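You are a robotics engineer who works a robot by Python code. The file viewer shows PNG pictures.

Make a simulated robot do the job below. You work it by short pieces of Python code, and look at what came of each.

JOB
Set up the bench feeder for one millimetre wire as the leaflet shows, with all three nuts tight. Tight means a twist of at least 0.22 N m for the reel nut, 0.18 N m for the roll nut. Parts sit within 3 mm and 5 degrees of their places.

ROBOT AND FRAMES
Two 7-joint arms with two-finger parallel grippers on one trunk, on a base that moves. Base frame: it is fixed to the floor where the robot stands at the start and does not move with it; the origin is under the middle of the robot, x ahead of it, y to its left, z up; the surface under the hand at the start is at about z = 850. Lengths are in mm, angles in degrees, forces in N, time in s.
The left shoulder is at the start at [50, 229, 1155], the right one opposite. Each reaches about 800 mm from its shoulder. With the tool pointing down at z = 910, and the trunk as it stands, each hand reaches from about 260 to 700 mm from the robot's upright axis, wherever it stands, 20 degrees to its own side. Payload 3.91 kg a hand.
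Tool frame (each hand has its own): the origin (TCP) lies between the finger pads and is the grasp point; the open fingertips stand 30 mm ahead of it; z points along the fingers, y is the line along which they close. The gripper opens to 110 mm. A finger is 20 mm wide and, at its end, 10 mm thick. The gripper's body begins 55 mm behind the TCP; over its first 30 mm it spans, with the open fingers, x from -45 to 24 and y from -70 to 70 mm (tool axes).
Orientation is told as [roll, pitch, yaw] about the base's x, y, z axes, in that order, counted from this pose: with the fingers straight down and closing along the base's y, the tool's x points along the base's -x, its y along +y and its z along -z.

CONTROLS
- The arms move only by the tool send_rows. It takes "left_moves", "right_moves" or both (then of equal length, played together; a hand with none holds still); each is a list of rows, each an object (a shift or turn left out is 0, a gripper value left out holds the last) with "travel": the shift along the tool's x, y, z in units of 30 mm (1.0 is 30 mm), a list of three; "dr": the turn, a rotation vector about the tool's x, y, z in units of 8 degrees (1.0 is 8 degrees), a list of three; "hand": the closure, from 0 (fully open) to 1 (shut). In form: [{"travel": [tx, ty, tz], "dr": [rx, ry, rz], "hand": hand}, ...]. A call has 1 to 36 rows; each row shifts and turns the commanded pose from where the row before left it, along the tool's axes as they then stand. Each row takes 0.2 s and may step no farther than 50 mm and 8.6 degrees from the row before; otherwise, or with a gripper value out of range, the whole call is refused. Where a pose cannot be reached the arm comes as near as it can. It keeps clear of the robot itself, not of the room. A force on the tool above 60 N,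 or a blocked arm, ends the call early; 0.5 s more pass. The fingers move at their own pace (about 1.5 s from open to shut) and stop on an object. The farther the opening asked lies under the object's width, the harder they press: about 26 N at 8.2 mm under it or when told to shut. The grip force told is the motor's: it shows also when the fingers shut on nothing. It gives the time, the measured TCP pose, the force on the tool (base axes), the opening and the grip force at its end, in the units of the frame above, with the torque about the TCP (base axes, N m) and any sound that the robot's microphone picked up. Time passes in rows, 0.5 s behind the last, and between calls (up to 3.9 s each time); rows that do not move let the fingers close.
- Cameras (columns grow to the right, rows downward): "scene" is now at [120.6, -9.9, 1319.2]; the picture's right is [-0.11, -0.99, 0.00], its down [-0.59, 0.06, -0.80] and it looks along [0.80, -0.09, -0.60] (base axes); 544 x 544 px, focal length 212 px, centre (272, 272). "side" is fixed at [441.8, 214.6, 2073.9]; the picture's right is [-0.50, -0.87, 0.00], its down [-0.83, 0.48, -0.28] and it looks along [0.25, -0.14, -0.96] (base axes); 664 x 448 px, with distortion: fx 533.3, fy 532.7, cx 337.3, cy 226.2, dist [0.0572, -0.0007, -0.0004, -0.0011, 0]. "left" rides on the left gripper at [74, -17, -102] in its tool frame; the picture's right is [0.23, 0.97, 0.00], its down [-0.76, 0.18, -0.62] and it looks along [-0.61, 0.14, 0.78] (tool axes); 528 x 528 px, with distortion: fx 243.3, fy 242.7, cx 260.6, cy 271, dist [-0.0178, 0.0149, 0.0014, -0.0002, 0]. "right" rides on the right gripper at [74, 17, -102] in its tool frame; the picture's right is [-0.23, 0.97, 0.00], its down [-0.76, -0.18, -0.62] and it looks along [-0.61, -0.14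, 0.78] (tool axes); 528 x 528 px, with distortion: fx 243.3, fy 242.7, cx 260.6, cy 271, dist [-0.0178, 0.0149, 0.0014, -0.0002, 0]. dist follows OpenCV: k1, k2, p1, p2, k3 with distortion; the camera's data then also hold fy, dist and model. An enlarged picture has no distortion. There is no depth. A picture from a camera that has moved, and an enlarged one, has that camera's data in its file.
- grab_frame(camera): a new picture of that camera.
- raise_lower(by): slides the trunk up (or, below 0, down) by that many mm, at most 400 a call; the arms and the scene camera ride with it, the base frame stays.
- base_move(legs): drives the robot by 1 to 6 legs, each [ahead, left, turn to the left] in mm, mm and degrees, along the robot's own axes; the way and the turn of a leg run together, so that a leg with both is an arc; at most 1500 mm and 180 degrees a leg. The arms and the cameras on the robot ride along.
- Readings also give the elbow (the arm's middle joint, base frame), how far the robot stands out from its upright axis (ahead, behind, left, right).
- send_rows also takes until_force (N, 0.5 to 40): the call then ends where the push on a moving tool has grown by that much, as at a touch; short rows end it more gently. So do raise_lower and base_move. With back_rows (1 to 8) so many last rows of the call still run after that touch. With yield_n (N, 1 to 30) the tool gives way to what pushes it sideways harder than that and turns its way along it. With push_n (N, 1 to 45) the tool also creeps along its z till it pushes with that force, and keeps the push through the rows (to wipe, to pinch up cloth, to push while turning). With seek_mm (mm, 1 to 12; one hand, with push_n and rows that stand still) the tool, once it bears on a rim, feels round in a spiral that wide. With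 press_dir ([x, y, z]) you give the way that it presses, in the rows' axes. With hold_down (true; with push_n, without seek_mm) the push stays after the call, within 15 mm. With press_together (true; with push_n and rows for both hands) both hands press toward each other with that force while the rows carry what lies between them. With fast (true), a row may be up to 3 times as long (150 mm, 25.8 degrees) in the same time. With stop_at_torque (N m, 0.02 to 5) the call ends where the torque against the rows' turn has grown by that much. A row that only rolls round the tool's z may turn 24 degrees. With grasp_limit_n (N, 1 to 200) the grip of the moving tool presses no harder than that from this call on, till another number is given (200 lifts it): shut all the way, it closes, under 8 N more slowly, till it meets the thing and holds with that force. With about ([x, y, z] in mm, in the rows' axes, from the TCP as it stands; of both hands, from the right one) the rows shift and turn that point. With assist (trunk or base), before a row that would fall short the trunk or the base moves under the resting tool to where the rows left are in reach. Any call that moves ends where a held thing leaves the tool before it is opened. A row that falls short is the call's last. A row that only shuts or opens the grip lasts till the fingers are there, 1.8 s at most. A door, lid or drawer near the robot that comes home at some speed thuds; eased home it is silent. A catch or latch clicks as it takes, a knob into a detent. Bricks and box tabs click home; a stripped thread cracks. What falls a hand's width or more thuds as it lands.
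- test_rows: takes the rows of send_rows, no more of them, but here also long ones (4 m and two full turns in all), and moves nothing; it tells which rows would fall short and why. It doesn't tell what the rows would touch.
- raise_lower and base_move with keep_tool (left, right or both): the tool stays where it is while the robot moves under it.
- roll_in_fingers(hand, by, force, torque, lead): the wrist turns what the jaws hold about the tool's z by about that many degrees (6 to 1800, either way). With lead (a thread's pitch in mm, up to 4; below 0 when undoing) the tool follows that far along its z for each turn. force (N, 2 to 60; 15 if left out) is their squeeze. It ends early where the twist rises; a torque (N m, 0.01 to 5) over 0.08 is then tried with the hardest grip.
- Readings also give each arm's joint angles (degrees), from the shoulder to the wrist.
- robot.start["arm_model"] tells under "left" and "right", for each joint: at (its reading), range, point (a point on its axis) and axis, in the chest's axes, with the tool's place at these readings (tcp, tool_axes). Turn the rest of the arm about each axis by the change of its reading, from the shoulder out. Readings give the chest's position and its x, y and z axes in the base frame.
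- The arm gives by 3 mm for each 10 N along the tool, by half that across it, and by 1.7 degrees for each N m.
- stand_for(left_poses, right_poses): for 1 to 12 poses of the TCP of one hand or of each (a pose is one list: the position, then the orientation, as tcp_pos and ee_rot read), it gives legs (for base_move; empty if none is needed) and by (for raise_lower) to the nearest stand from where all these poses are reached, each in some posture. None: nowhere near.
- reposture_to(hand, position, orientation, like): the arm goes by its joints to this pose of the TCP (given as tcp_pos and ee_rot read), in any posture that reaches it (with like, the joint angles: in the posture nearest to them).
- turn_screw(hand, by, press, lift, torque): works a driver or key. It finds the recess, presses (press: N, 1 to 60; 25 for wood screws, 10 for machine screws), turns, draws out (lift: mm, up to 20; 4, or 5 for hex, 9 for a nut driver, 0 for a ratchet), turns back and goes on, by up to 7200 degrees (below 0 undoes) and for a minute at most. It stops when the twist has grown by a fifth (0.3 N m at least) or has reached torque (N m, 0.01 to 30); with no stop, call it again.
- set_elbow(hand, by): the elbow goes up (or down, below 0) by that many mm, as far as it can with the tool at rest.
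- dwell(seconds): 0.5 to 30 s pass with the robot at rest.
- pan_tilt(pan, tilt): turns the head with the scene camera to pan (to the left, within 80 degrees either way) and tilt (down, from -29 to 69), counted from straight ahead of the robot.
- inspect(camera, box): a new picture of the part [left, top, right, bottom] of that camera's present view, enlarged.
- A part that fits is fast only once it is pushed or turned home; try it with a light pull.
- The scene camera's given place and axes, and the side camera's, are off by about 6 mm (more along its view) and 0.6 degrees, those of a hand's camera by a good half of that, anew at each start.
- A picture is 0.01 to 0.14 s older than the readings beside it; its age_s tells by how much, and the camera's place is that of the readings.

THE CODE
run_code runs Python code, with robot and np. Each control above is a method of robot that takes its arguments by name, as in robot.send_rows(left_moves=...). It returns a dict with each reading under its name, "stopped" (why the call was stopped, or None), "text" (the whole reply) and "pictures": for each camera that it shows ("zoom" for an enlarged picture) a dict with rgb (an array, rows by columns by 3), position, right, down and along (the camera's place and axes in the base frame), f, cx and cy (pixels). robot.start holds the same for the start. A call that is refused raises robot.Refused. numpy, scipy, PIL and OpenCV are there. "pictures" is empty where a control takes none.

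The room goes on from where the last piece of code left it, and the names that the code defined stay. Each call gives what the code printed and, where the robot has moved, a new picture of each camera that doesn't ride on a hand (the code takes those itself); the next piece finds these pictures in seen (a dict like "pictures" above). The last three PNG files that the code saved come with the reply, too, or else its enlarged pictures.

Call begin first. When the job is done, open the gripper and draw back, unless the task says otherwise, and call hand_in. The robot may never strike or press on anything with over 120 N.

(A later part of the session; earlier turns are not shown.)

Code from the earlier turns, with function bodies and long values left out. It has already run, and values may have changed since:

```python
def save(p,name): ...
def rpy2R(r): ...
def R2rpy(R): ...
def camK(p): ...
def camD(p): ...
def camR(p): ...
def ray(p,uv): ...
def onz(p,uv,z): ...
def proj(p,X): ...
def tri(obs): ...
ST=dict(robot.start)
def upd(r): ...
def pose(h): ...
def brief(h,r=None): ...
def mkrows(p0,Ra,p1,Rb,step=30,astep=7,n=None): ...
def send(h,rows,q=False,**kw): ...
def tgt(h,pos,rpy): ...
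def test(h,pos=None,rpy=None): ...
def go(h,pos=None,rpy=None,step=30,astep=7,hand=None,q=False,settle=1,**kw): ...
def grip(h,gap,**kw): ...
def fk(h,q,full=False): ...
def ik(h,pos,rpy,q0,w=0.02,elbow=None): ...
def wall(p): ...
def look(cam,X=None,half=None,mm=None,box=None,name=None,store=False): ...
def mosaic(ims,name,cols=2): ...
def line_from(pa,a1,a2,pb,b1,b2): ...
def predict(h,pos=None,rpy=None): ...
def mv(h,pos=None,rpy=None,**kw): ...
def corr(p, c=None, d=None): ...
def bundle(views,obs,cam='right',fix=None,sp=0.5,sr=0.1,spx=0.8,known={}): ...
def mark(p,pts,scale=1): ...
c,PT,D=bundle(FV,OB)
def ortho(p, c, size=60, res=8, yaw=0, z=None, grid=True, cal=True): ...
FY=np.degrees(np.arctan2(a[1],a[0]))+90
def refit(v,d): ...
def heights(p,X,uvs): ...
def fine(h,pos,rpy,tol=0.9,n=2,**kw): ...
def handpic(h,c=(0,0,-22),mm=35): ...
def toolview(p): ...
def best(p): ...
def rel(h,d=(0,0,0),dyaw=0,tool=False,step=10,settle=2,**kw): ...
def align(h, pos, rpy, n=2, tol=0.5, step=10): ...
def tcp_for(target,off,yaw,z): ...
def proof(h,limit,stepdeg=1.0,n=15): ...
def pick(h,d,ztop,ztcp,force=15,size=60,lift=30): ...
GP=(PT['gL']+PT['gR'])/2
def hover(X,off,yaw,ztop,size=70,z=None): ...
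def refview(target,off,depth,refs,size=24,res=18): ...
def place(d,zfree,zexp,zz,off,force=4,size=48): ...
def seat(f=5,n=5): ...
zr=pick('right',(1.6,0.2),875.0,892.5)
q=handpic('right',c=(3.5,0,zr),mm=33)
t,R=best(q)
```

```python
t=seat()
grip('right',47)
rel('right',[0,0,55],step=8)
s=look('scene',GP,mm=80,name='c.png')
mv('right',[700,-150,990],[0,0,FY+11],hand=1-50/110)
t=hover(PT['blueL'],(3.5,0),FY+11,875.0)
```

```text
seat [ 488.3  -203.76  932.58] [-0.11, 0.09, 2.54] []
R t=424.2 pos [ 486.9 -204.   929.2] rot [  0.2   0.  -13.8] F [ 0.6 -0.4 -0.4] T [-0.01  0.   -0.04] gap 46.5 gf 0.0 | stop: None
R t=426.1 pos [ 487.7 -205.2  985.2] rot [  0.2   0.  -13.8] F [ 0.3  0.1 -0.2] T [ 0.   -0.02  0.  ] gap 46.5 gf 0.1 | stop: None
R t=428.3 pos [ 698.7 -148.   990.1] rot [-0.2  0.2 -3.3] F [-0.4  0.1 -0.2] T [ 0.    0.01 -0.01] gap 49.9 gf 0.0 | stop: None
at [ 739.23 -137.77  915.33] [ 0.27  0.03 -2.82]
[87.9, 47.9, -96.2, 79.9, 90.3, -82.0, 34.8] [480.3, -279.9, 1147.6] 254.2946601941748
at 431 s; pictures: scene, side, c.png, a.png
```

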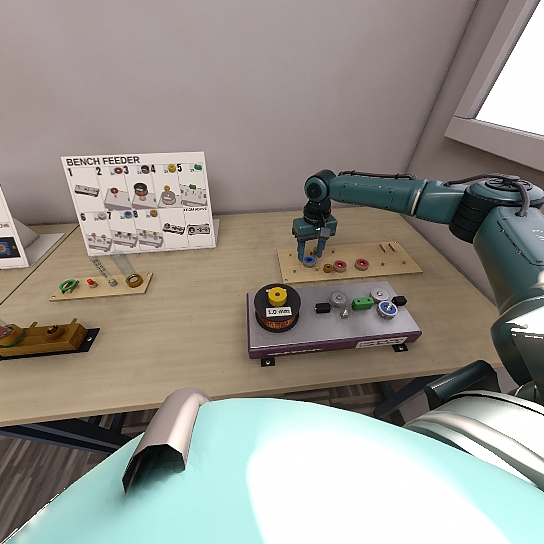

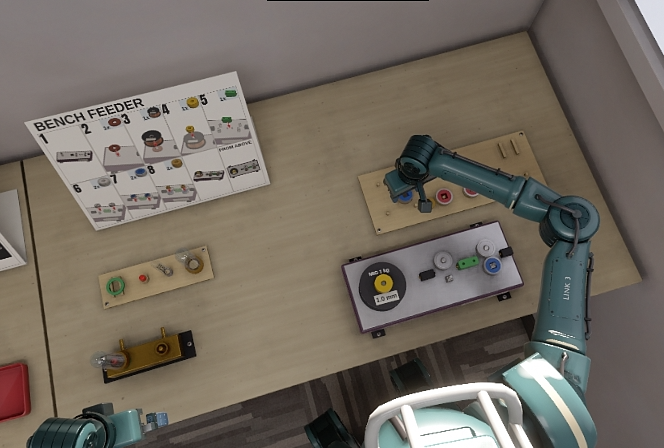

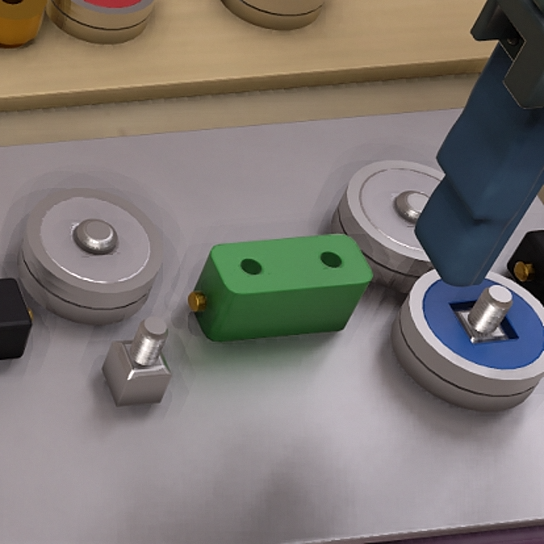

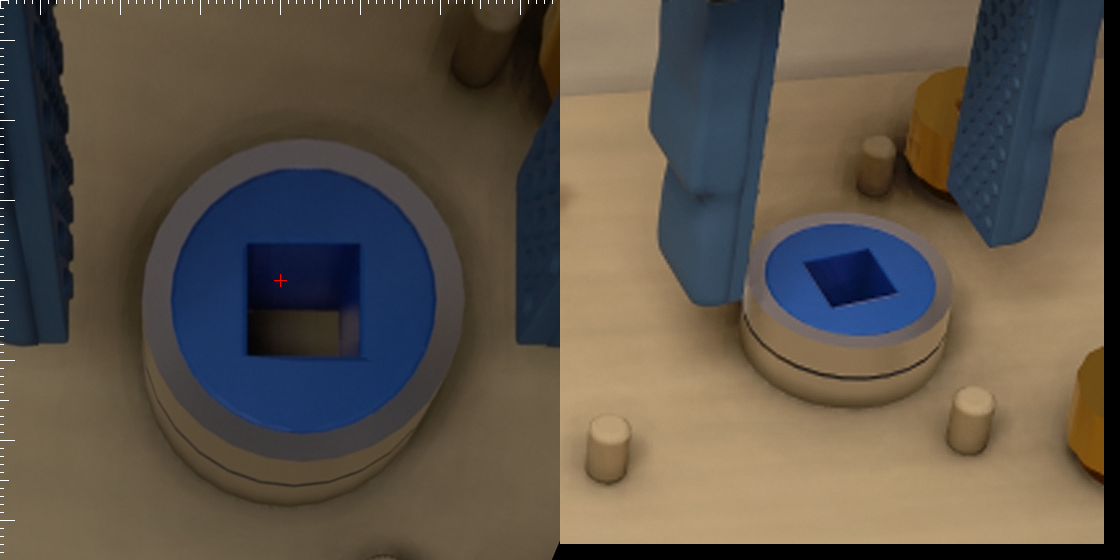

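```python
rel('right',[-2.2,-2.7,0],dyaw=-0.3,tool=True,q=True)
zr=pick('right',(0,0),875.0,892.8)
if zr is not None and 37<ST['right_finger_gap']<42:
    off=(3.5,0)
    mv('right',[730,-139,1000],[0,0,FY+11],step=20)
    r=upd(robot.set_elbow(hand='right',by=60))
    mv('right',tcp_for(PT['studL'],off,FY,1000),[0,0,FY],step=25)
    t,R=align('right',tcp_for(PT['studL'],off,FY,968),[0,0,FY],n=2)
    print(ST['right_joint angles'],ST['right_elbow'],wall(ST['right_elbow']))
    q=handpic('right',c=(3.5,0,zr),mm=32)
    mosaic([ortho(toolview(q),[3.5,0,zr],size=48,res=9)]+refview(PT['studL'],off,33,[PT['studL'],PT['studR']]),'b.png',3)
```

```text
R t=434.1 pos [ 738.2 -140.3  893.8] rot [ 0.3  0.  -3.4] F [-0.1  0.5 -0.3] T [-0.01  0.    0.02] gap 49.9 gf 0.0 | stop: None
R t=435.7 pos [ 738.1 -140.3  894. ] rot [ 0.3  0.  -3.4] F [ 0.4  0.1 -0.4] T [ 0.   -0.01 -0.03] gap 39.7 gf 15.3 | stop: None
[ 738.63 -140.44  892.58] -17.508756253560932
R t=437.5 pos [ 737.4 -139.   922.6] rot [ 0.3  0.1 -3.4] F [ 0.9 -0.5 -1.6] T [-0.02 -0.01  0.01] gap 39.7 gf 15.7 | stop: None
R t=438.8 pos [ 729.6 -139.6 1000.6] rot [-0.1  0.1 -2.8] F [-0.1 -1.1 -1.2] T [-0.02  0.02 -0.01] gap 39.7 gf 15.4 | stop: None
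R t=442.3 pos [ 513.1 -106.8  999.9] rot [  0.   -0.1 -13.9] F [-0.1  0.4 -1.7] T [ 0.02  0.01 -0.01] gap 39.7 gf 15.7 | stop: None
at [ 513.67 -106.06  967.92] [ -0.09  -0.06 -14.36]
[122.4, 73.3, -124.5, 137.1, 93.6, -81.4, 75.0] [347.7, -353.2, 1204.1] 151.5888349514563
hand at [ 513.67 -106.06  967.92] wanted [ 512.81 -106.57  967.92] pose says shift (tool view) [-0.71 -0.71 -0.  ]
at 444 s; pictures: scene, side, a.png, b.png
```

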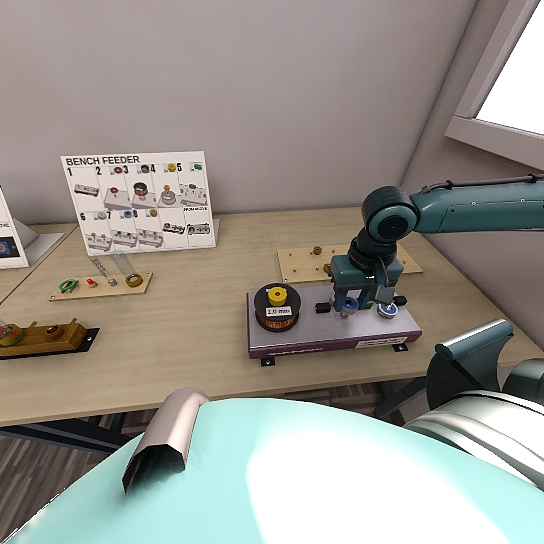

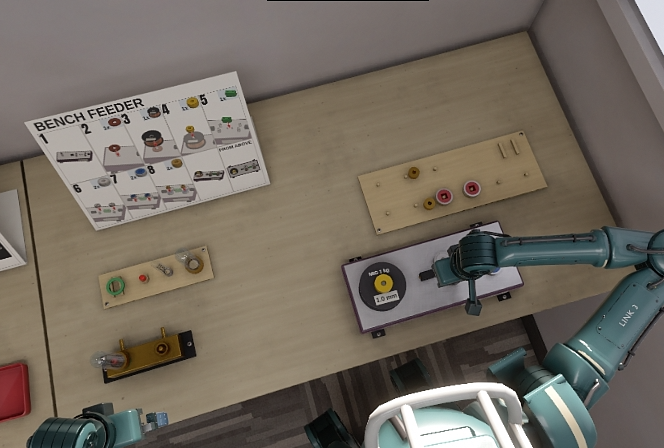

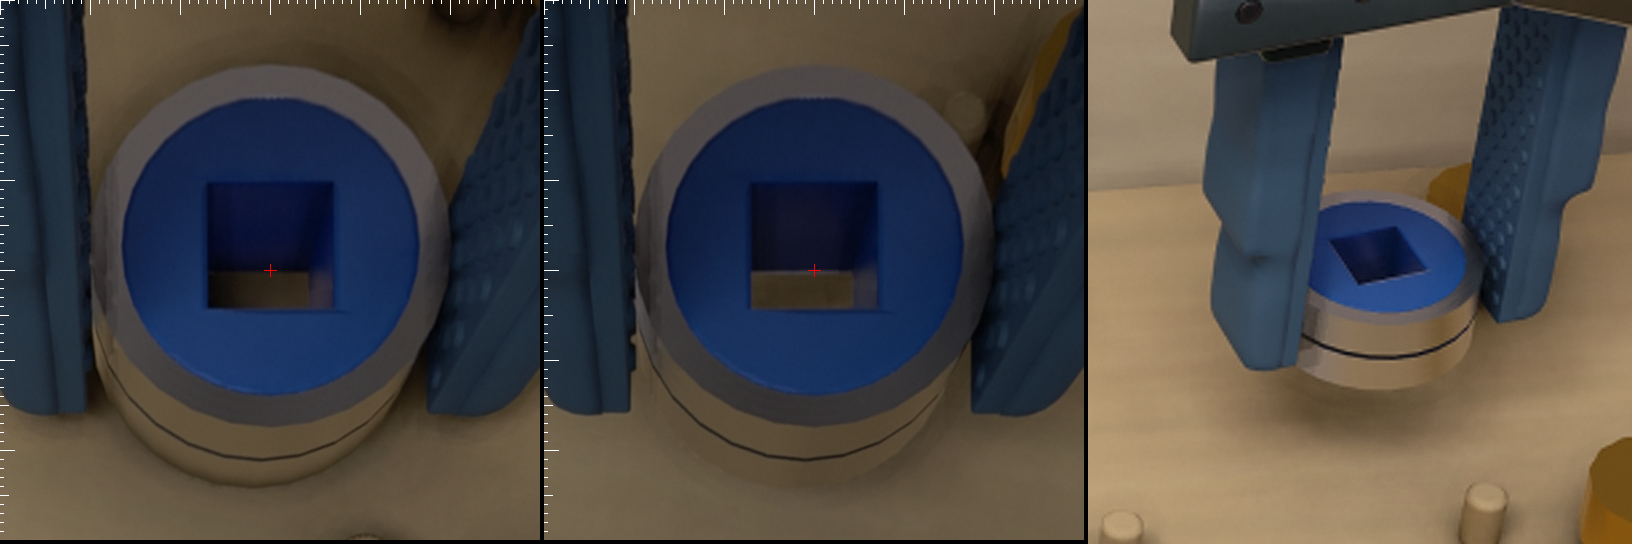

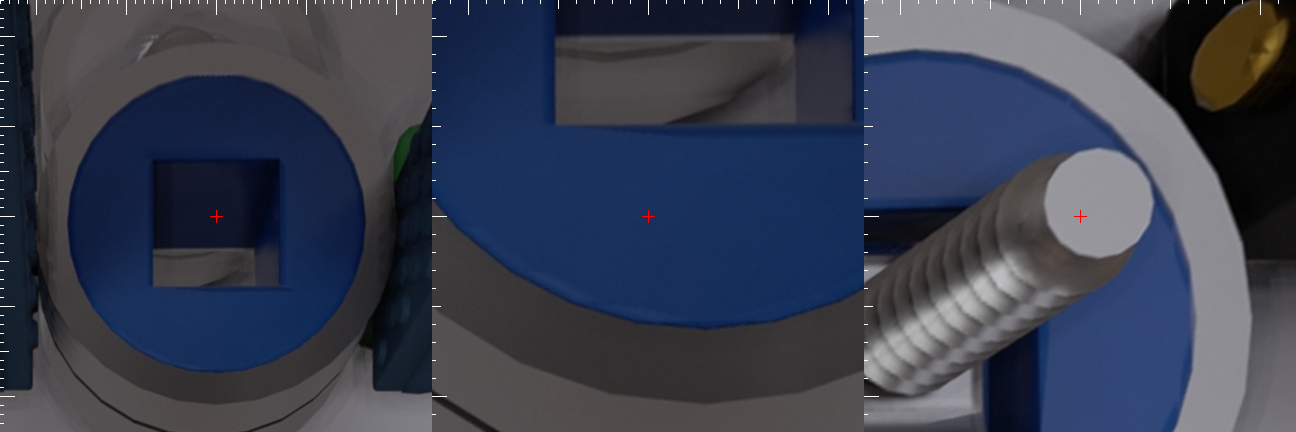

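```python
rel('right',[0.7,-0.5,0],dyaw=0.25,tool=True,settle=0,q=True)
r=rel('right',[0,0,950.3-t[2]],step=3,until_force=4)
q=handpic('right',c=(2.7,0,zr),mm=18);t,R=best(q);print(t,R2rpy(R))
mosaic([ortho(toolview(q),[2.7,0,zr],size=24,res=18),ortho(toolview(q),[2.7,0,928.7-t[2]],size=24,res=18)]+refview(PT['studL'],(2.7,0),33,[PT['studR']]),'b.png',3)
```

```text
R t=446.6 pos [ 513.6 -107.   950.6] rot [  0.    0.  -14.4] F [-0.2 -0.1  0. ] T [-0.03 -0.02  0.01] gap 39.7 gf 15.4 | stop: None
[ 513.61 -106.71  949.62] [ -0.03  -0.06 -14.42]
hand at [ 513.61 -106.71  949.62] wanted [ 513.57 -106.8   949.62] pose says shift (tool view) [-0.01 -0.09 -0.  ]
at 447 s; pictures: scene, side, b.png
```

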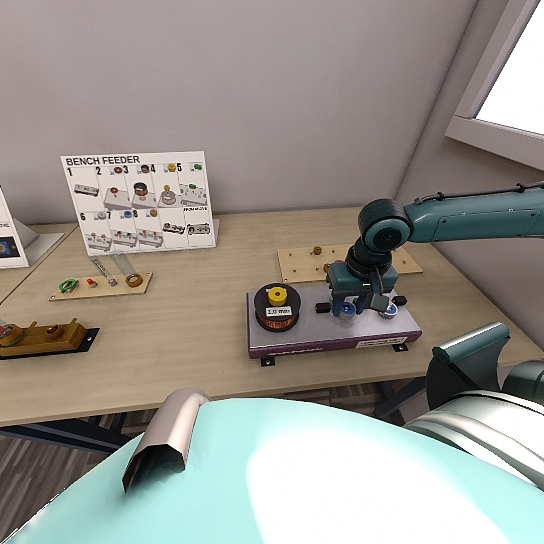

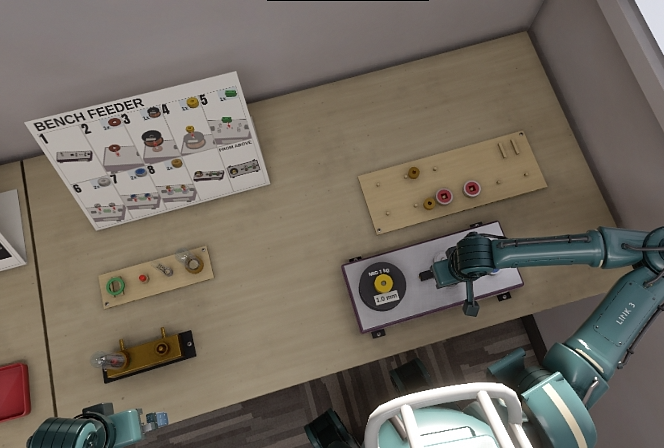

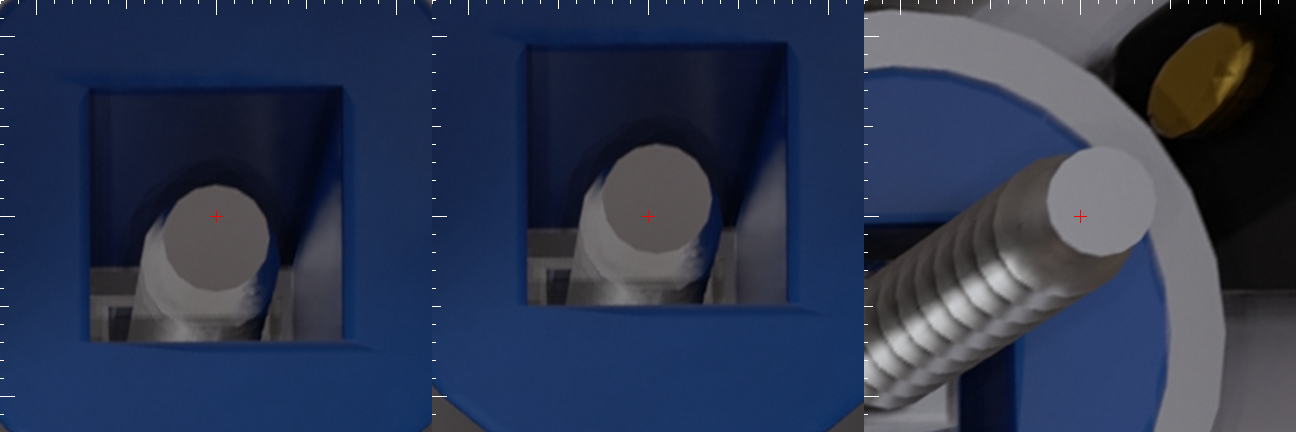

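```python
rel('right',[0.3,-0.35,0],tool=True,q=True)
r=rel('right',[0,0,-20],step=1,until_force=6,settle=0)
q=handpic('right',c=(2.7,0,zr),mm=33);t,R=best(q);print(t)
mosaic([ortho(toolview(q),[2.7,0,zr],size=48,res=11),look('scene',t-[0,0,22],mm=50)],'b.png')
if t[2]<936:
    t=seat()
    grip('right',47)
    rel('right',[0,0,60],step=8)
    mv('right',[640,-160,1000],[0,0,FY],hand=1-37/110)
    s=look('scene',GP,mm=90,name='c.png')
    s=look('side',[730,-190,870],mm=75,name='a.png')
```

```text
R t=451.8 pos [ 514.1 -106.9  934.2] rot [  0.    0.  -14.4] F [0.  0.1 0.5] T [ 0.02 -0.01 -0.04] gap 39.7 gf 15.4 | stop: stopped in row 20 (right hand): the force on the tool changed by as much as was asked; the commanded pose now lies on the row's line, as far along as the tool got
[ 513.78 -105.74  934.31]
seat [ 513.64 -106.13  934.22] [0.1, 0.61, 3.09] []
R t=454.3 pos [ 513.9 -107.2  934.2] rot [  0.    0.  -14.4] F [ 0.4  0.4 -0.1] T [-0.03 -0.03  0.  ] gap 46.5 gf 0.0 | stop: None
R t=456.4 pos [ 514.9 -108.7  992.8] rot [  0.    0.  -14.4] F [-0.3  0.1  0.1] T [-0.01  0.    0.01] gap 46.5 gf 0.1 | stop: None
R t=458.0 pos [ 637.6 -157.8 1000.8] rot [  0.    0.  -13.8] F [-0.1  0.6  0.2] T [ 0.01 -0.01  0.01] gap 36.5 gf 0.0 | stop: None
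at 458 s; pictures: scene, side, b.png, c.png, a.png
```

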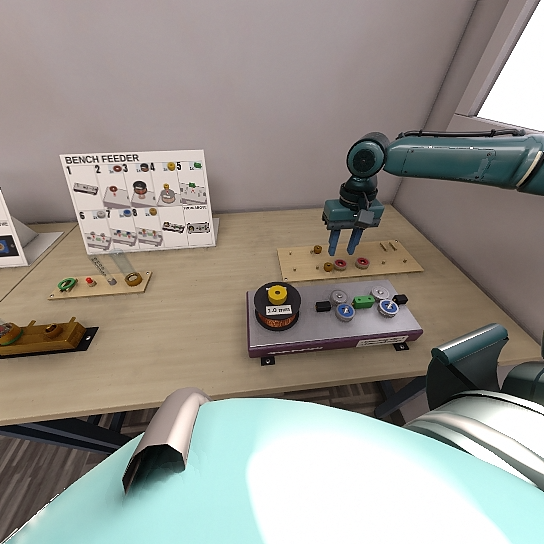

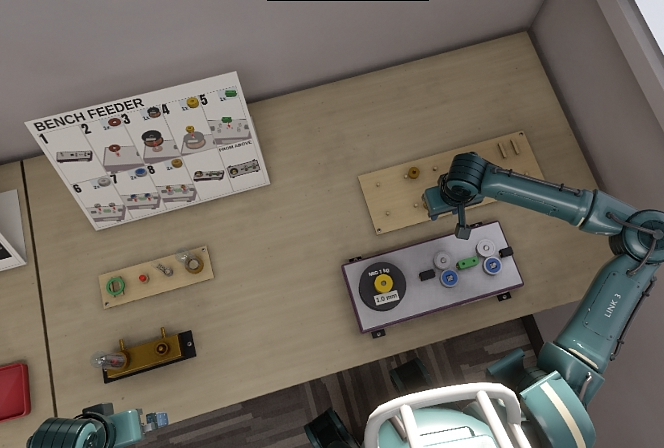

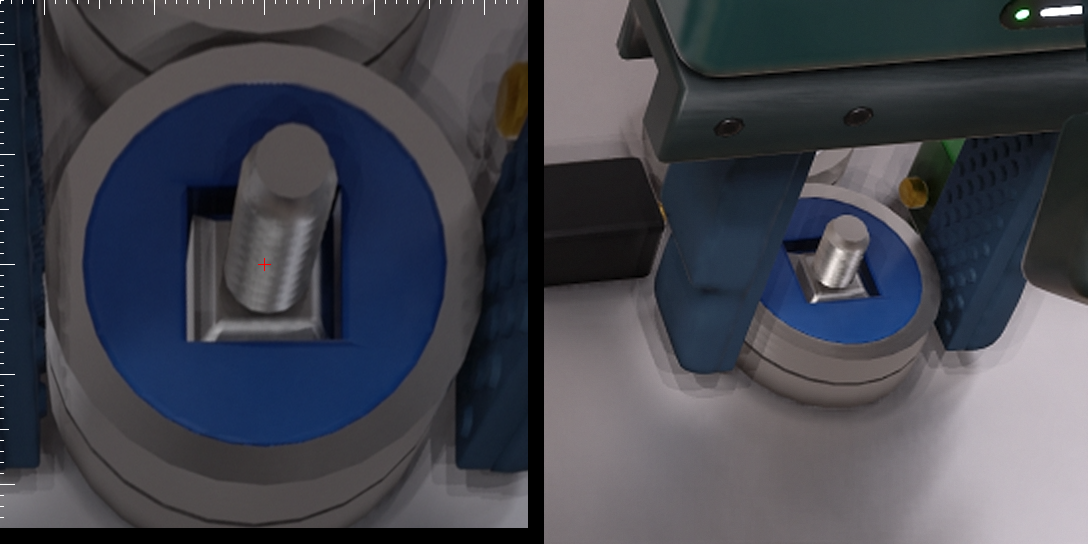

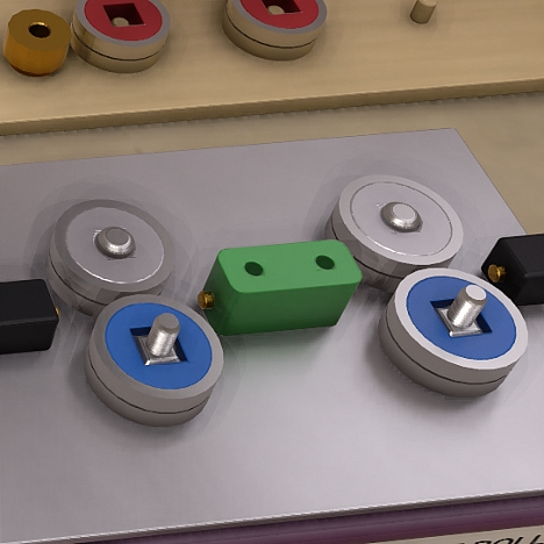

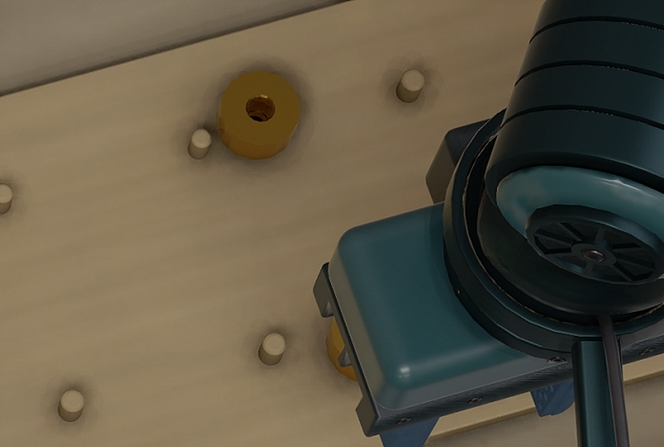

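```python
t=hover(PT['nutB'],(0,0),FY+90,876.3,size=50)
```

```text
at [ 692.32 -177.55  919.53] [ 0.19 -0.13 75.62]
[102.8, 57.1, -116.0, 91.4, 96.9, -74.8, -44.0] [437.3, -313.7, 1186.0] 211.2509708737864
at 463 s; pictures: scene, side, a.png
```

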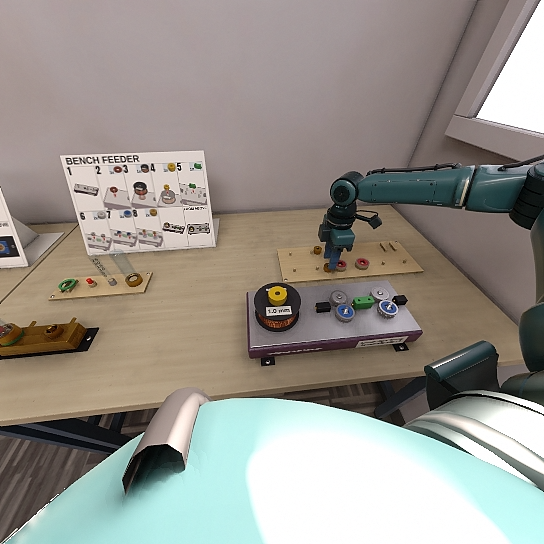

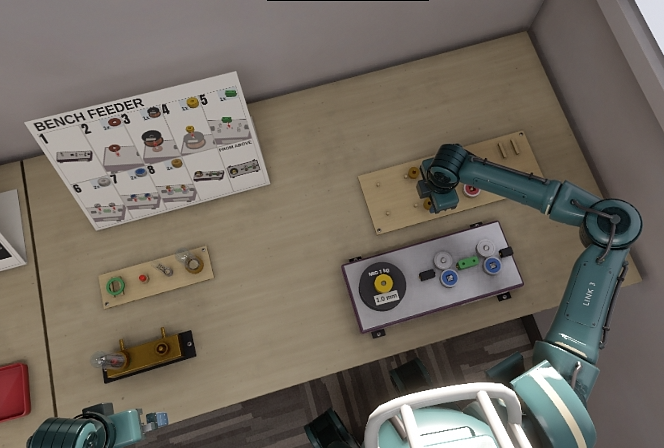

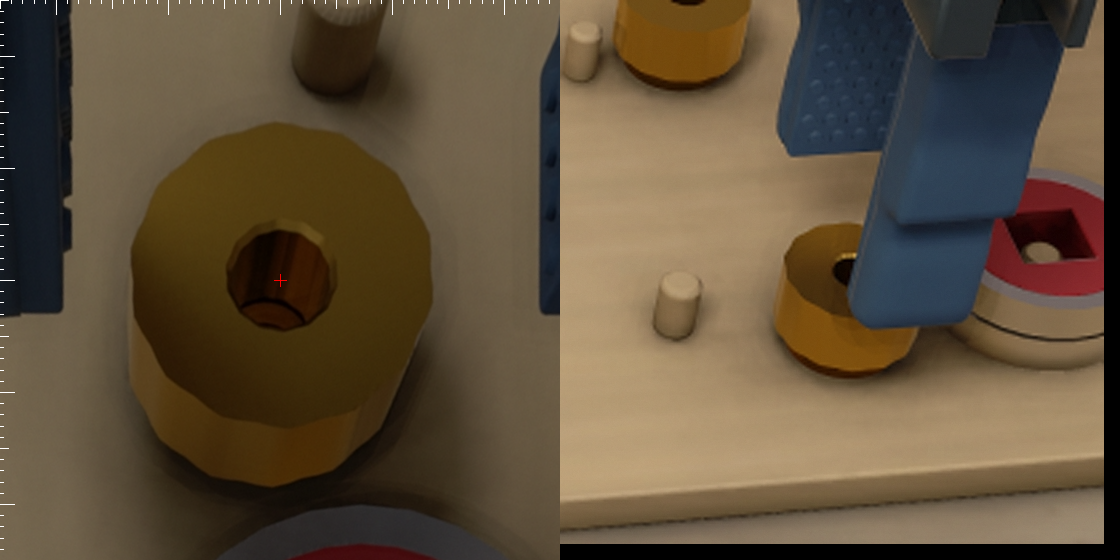

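```python
zn=pick('right',(0.4,-0.2),876.3,897.3,force=20,size=40)
if zn is not None and 24<ST['right_finger_gap']<29:
    mv('right',[685,-172,1000],[0,0,FY+90],step=20)
    mv('right',tcp_for(PT['studL'],(0,0),166,1000),[0,0,166],step=20,settle=3)
    t,R=align('right',tcp_for(PT['studL'],(0,0),166,975),[0,0,166],n=2)
    print(ST['right_joint angles'],ST['right_elbow'],wall(ST['right_elbow']))
    q=handpic('right',c=(0,0,zn),mm=22)
    mosaic([ortho(toolview(q),[0,0,zn],size=36,res=12)]+refview(PT['studL'],(0,0),38,[PT['pinL'],PT['studR']]),'b.png',3)
```

```text
R t=465.4 pos [ 693.5 -176.3  896. ] rot [ 0.2 -0.1 75.6] F [0.5 0.2 0.5] T [ 0.01 -0.01  0.  ] gap 36.5 gf 0.0 | stop: None
R t=467.0 pos [ 693.5 -176.2  896.1] rot [ 0.3 -0.1 75.6] F [ 0.4 -0.2  0.9] T [ 0.02  0.   -0.03] gap 25.4 gf 17.7 | stop: None
[ 692.82 -176.01  894.76] -18.41605853584292
R t=468.8 pos [ 692.8 -177.3  925.3] rot [ 0.3 -0.1 75.6] F [-0.2  0.4 -0.8] T [0.03 0.01 0.  ] gap 25.4 gf 17.6 | stop: None
R t=470.2 pos [ 685.1 -170.4 1000.7] rot [ 0.1  0.4 76.1] F [ 0.6 -0.7 -1. ] T [ 0.01 -0.02 -0.04] gap 25.4 gf 17.4 | stop: None
R t=473.4 pos [ 517.3 -106.9 1000.1] rot [  0.    0.3 166.1] F [ 0.5 -0.1 -0.9] T [ 0.   -0.03  0.  ] gap 25.4 gf 17.5 | stop: None
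at [ 515.53 -108.01  976.03] [  0.02  -0.12 166.06]
[110.8, 75.0, -110.3, 136.0, 93.8, -86.1, -106.2] [350.6, -356.2, 1186.0] 149.36601941747574
hand at [ 515.53 -108.01  976.03] wanted [ 516.3  -107.51  976.03] pose says shift (tool view) [-0.63 -0.68  0.  ]
at 475 s; pictures: scene, side, a.png, b.png
```

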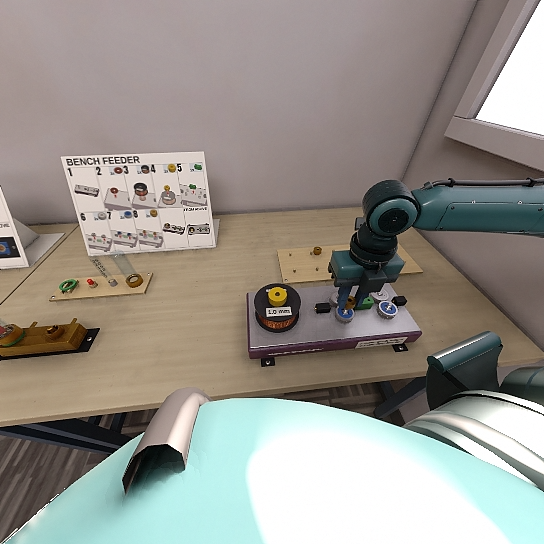

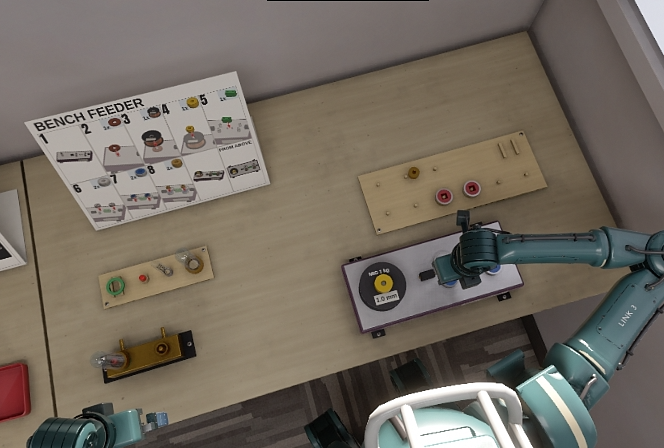

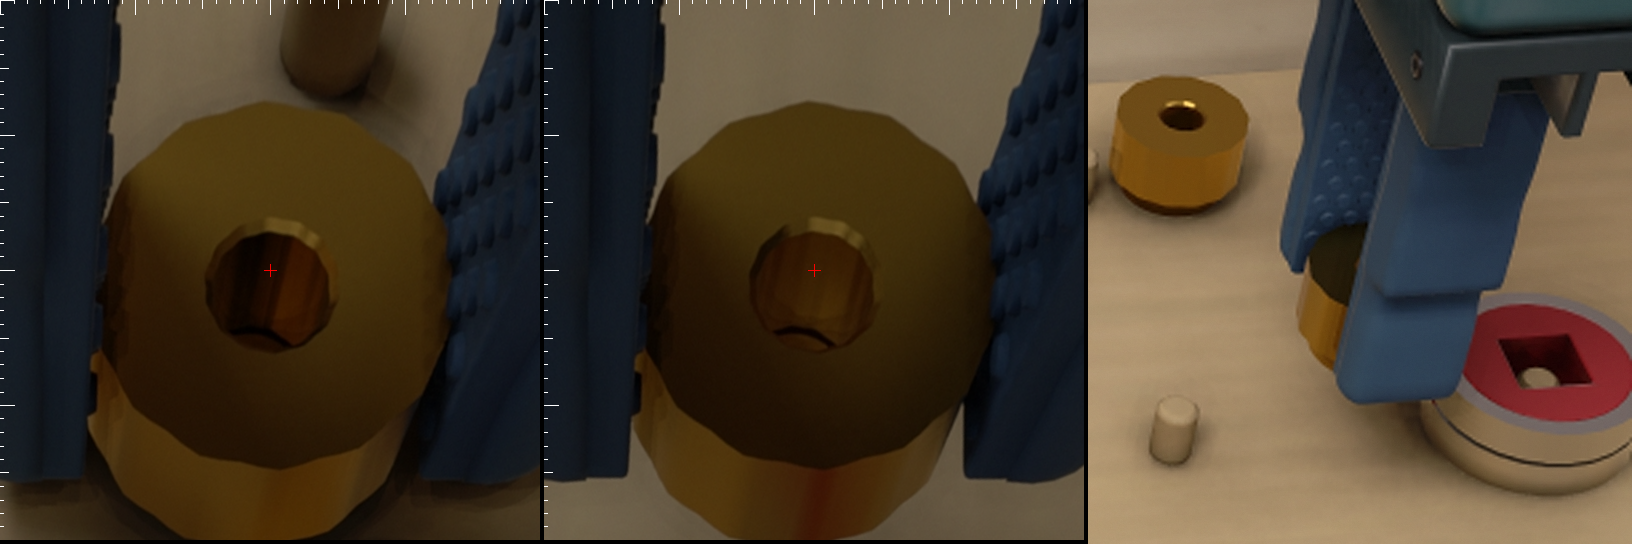

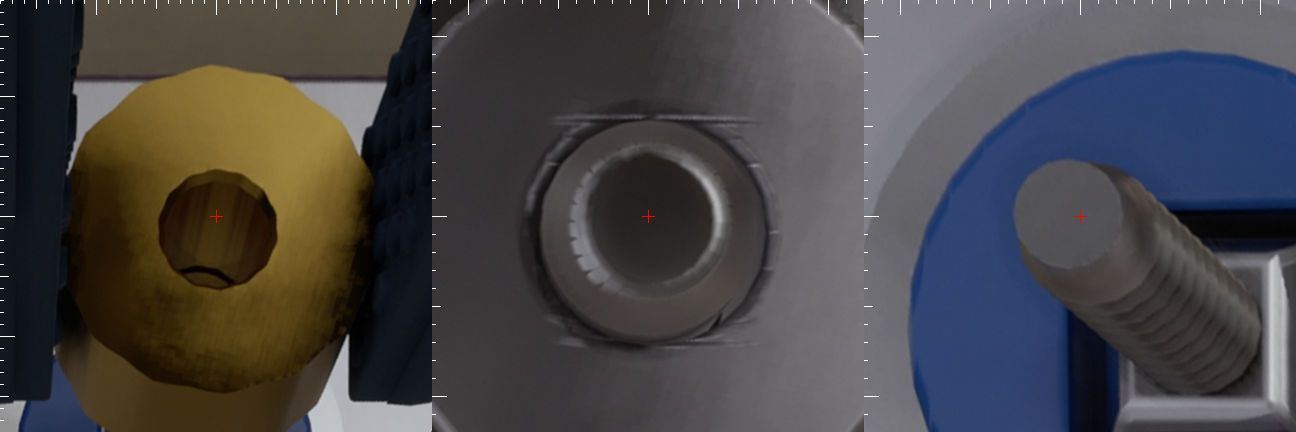

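```python
def startnut(d,offn,zn,zfree=967):
    t,R=best(look('right'))
    rel('right',[d[0],d[1],0],tool=True,settle=0,q=True)
    rel('right',[0,0,zfree-t[2]],step=3,q=True)
    r=rel('right',[0,0,-16],step=1,until_force=3,settle=0)
    p=handpic('right',c=(0,0,zn),mm=22);t,R=best(p);print(t);a=ortho(toolview(p),[0,0,zn],size=36,res=12)
    r=send('right',[{}]*4,push_n=4);t,R=best(look('right'));print(t)
    return a,t
a,t=startnut((0.75,0.1),(-1.1,-0.1),zn)
p=handpic('right',c=(0,0,zn),mm=22)
mosaic([a,ortho(toolview(p),[0,0,zn],size=36,res=12),look('scene',PT['studL'],mm=40)],'a.png',3)
```

```text
R t=479.4 pos [ 516.2 -107.4  957.3] rot [ -0.1  -0.1 166.1] F [-0.4  0.7 -0.2] T [-0.03 -0.01 -0.03] gap 25.4 gf 17.7 | stop: stopped in row 10 (right hand): the force on the tool changed by as much as was asked; the commanded pose now lies on the row's line, as far along as the tool got
[ 515.79 -107.62  957.73]
R t=480.4 pos [ 516.2 -107.4  957.3] rot [  0.   -0.1 166.1] F [-1.4  0.   3.6] T [0.01 0.06 0.02] gap 25.4 gf 18.0 | stop: None
[ 515.77 -107.69  957.73]
at 480 s; pictures: scene, side, a.png
```

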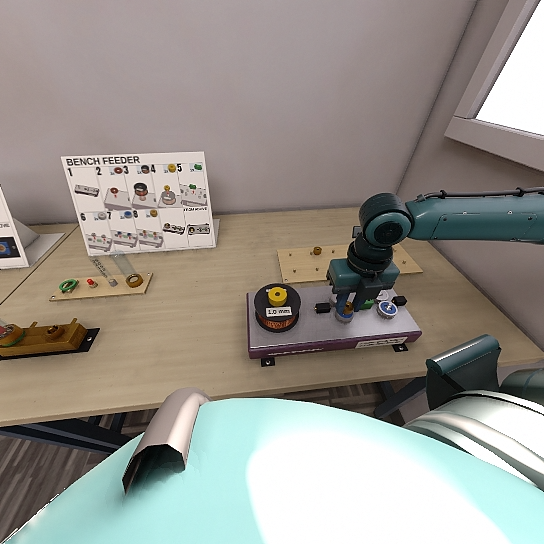

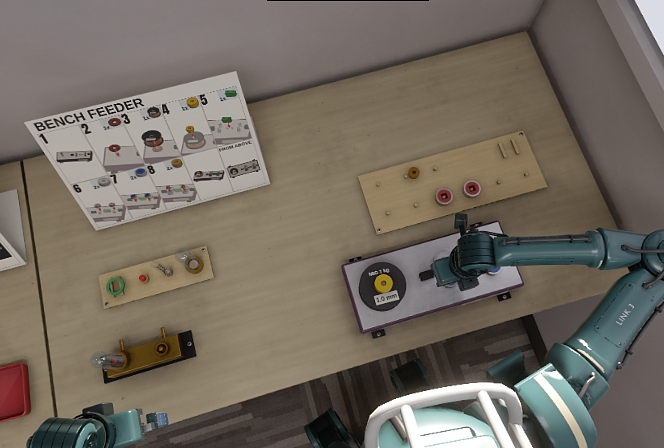

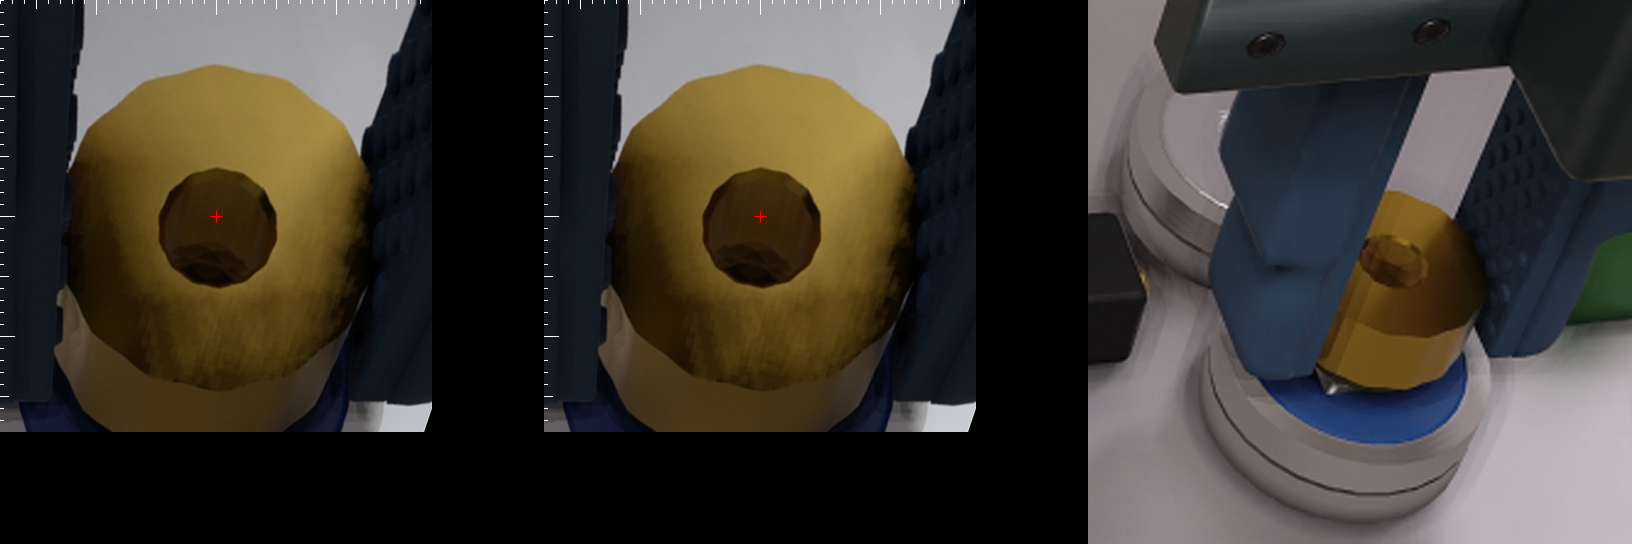

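```python
r=send('right',[{'dr':[0,0,1.0]}]*30,push_n=4,stop_at_torque=0.12,about=[1.0,-0.1,30]);print(ST['right_joint angles'],ST['right_elbow'],[l for l in r['text'].split('\n') if 'sound' in l])
p=handpic('right',c=(0,0,zn),mm=22);t,R=best(p);print(t);a=ortho(toolview(p),[0,0,zn],size=36,res=12)
if not r['stopped']:
    grip('right',35)
    p=handpic('right',c=(0,0,zn),mm=22);t,R=best(p);print(t)
mosaic([a,ortho(toolview(p),[0,0,zn],size=36,res=12),look('scene',PT['studL'],mm=40)],'a.png',3)
```

```text
R t=486.8 pos [ 516.8 -109.5  955.5] rot [  0.1   0.2 -74.2] F [-2.   0.8  3.3] T [0.04 0.02 0.06] gap 25.4 gf 17.3 | stop: None
[95.2, 76.0, -98.0, 135.9, 88.9, -86.9, 133.9] [349.9, -357.7, 1163.3] []
[ 517.5  -108.41  956.45]
R t=487.8 pos [ 516.7 -109.7  954. ] rot [  0.    0.3 -74.2] F [-0.1  0.6  0. ] T [-0.03  0.03 -0.01] gap 35.1 gf 0.0 | stop: None
[ 517.15 -108.73  955.16]
at 488 s; pictures: scene, side, a.png
```

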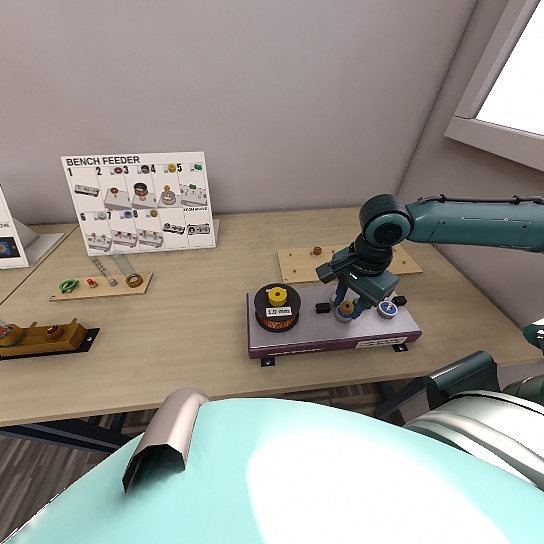

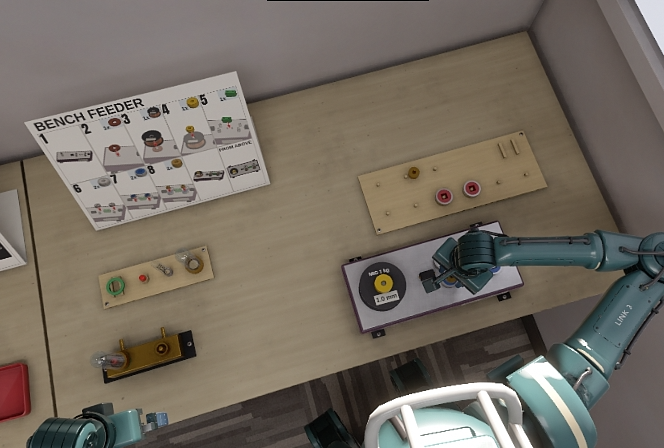

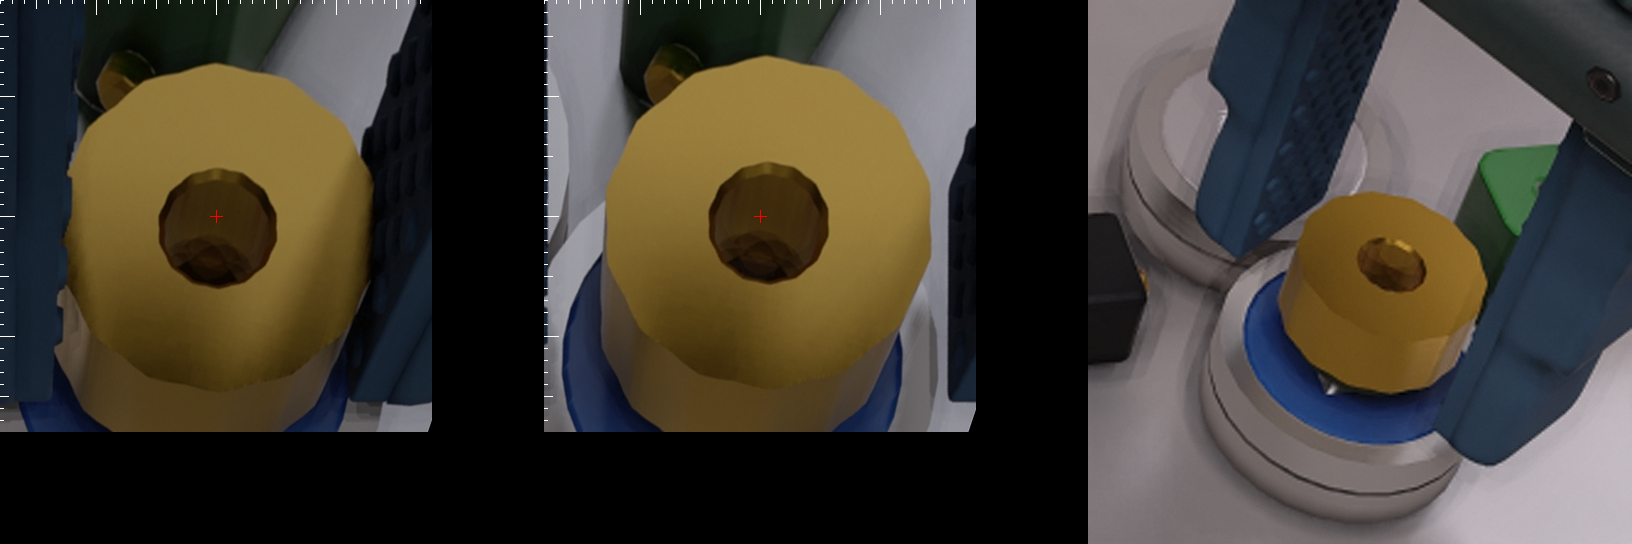

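```python
rel('right',[-1.2,-0.5,4.5],tool=True)
send('right',[{'dr':[0,0,-2.5]}]*9+[{}]*3)
p=handpic('right',c=(0,0,zn),mm=22);t,R=best(p);print(t);a=ortho(toolview(p),[0,0,937.8-t[2]],size=36,res=12)
def roll(by,tq=0.26,lead=1.25):
    r=upd(robot.roll_in_fingers(hand='right',by=by,force=15,torque=tq,lead=lead));print('\n'.join(l for l in r['text'].split('\n') if not l.startswith(('left','chest','trunk','stands','head','robot'))));print('wall',wall(ST['right_elbow']));return r
mosaic([a],'a.png',1)
```

```text
R t=488.4 pos [ 515.9 -109.   960.3] rot [  0.1   0.3 -74.2] F [-0.6  0.2 -0.2] T [-0.01 -0.03 -0.01] gap 35.1 gf 0.1 | stop: None
R t=491.0 pos [ 515.8 -108.6  959.6] rot [ -0.1  -0.1 105.9] F [-0.3  0.   0.2] T [0. 0. 0.] gap 35.1 gf 0.1 | stop: None
[ 514.72 -108.04  959.4 ]
at 491 s; pictures: scene, side, a.png
```

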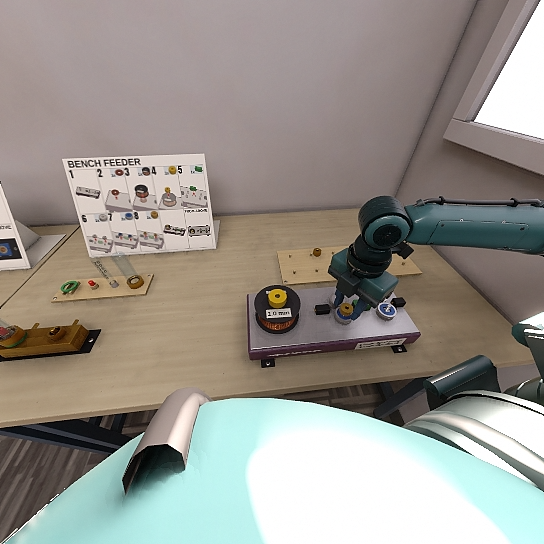

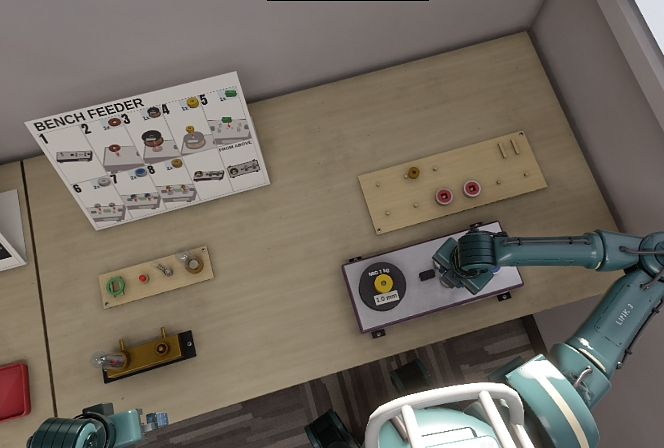

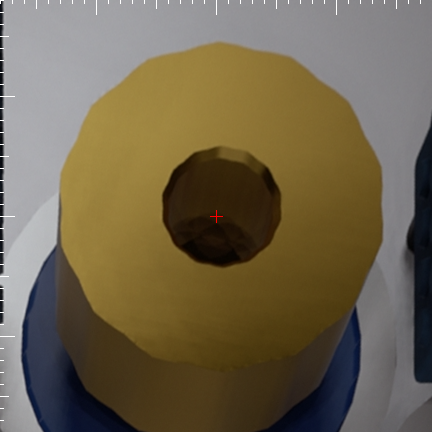

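```python
rel('right',[0.5,-0.4,0],tool=True)
r=roll(720)
p=handpic('right',c=(0,0,zn),mm=25);t,R=best(p);print(t)
mosaic([ortho(toolview(p),[0,0,935.3-t[2]],size=36,res=12),look('scene',PT['studL'],mm=40)],'a.png')
```

```text
R t=491.6 pos [ 516.9 -108.1  960. ] rot [ -0.1   0.  105.7] F [-0.3 -0.9 -0.7] T [ 0.01 -0.02 -0.02] gap 35.1 gf 0.0 | stop: None
clock: 529.8
right_tcp_pos: [517.2, -108.3, 958.2]
right_ee_rot: [-0.1, -0.1, -74.7]
right_wrist_force: [-0.5, 0.0, -0.2]
right_mean force: [0.15, -0.01, 0.01]
right_wrist_torque: [0.02, 0.01, -0.03]
right_finger_gap: 40.3
right_gripper_force: 0.1
right_joint angles: [47.6, 71.0, -46.9, 136.0, 82.8, -100.9, 134.0]
right_elbow: [351.1, -353.3, 1095.7]
fingers rolled: 720.0
strokes: 5
wall 152.30048543689318
[ 517.2  -107.38  957.83]
at 530 s; pictures: scene, side, a.png
```

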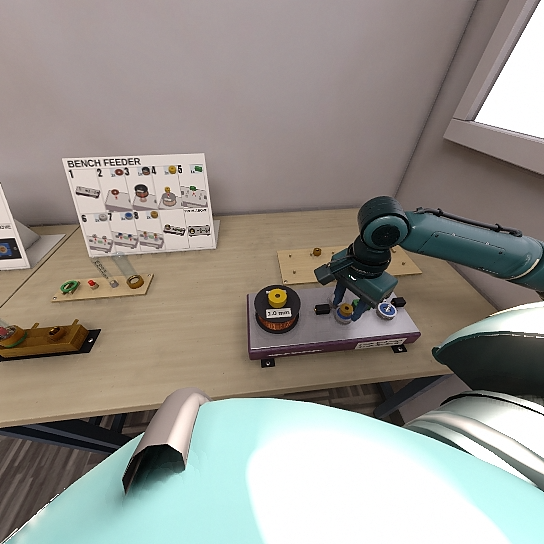

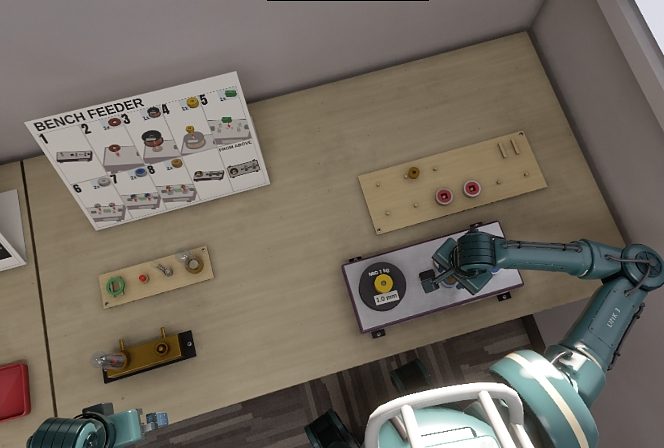

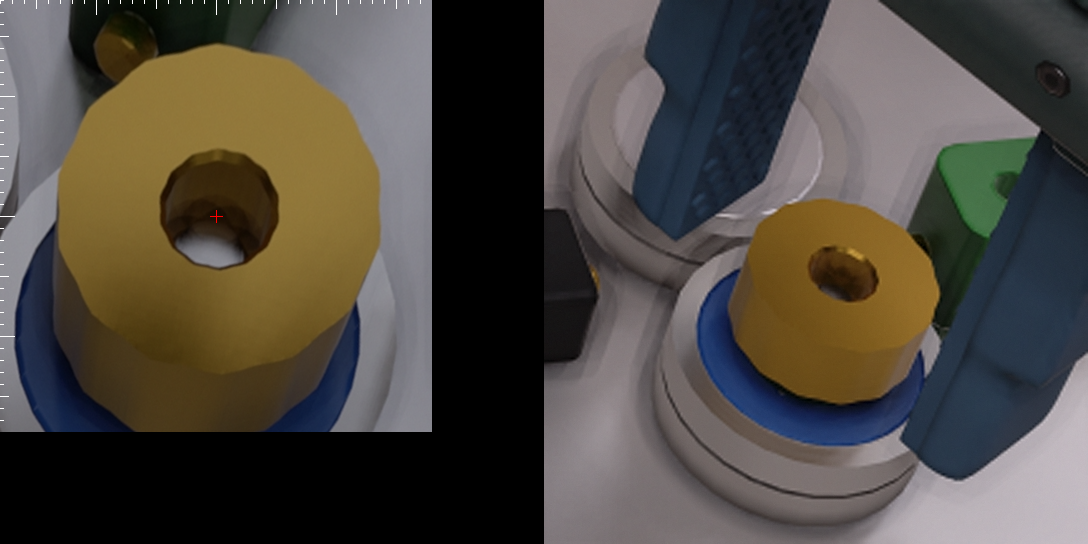

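```python
r=upd(robot.set_elbow(hand='right',by=90));print(ST['right_joint angles'],ST['right_elbow'])
send('right',[{'dr':[0,0,-2.5]}]*9+[{}]*3)
t,R=best(look('right'));print(t)
if t[2]>957.3: rel('right',[0,0,-0.8])
r=roll(900)
p=handpic('right',c=(0,0,zn),mm=25);t,R=best(p);print(t)
mosaic([ortho(toolview(p),[0,0,933-t[2]],size=36,res=12),look('scene',PT['studL'],mm=40)],'a.png')
```

```text
[101.9, 74.9, -107.5, 136.0, 87.9, -83.8, 135.4] [354.2, -357.5, 1181.0]
R t=534.4 pos [ 515.9 -106.4  956.2] rot [  0.1   0.1 105.2] F [ 0.3 -0.5 -0.1] T [-0.02 -0.01 -0.02] gap 40.3 gf 0.0 | stop: None
[ 515.52 -106.43  956.62]
clock: 577.8
right_tcp_pos: [516.3, -107.8, 955.3]
right_ee_rot: [-0.1, 0.3, -2.6]
right_wrist_force: [-0.1, -1.1, -0.4]
right_mean force: [0.09, -0.32, 0.24]
right_wrist_torque: [-0.02, -0.01, -0.04]
right_finger_gap: 39.9
right_gripper_force: 0.1
right_joint angles: [58.7, 73.7, -62.4, 135.6, 82.5, -94.5, 62.1]
right_elbow: [347.5, -352.7, 1126.3]
fingers rolled: 501.0
strokes: 6
stopped: the twist at the wrist rose to the torque asked for
wall 152.0266990291262
[ 516.7  -107.53  955.28]
at 578 s; pictures: scene, side, a.png
```

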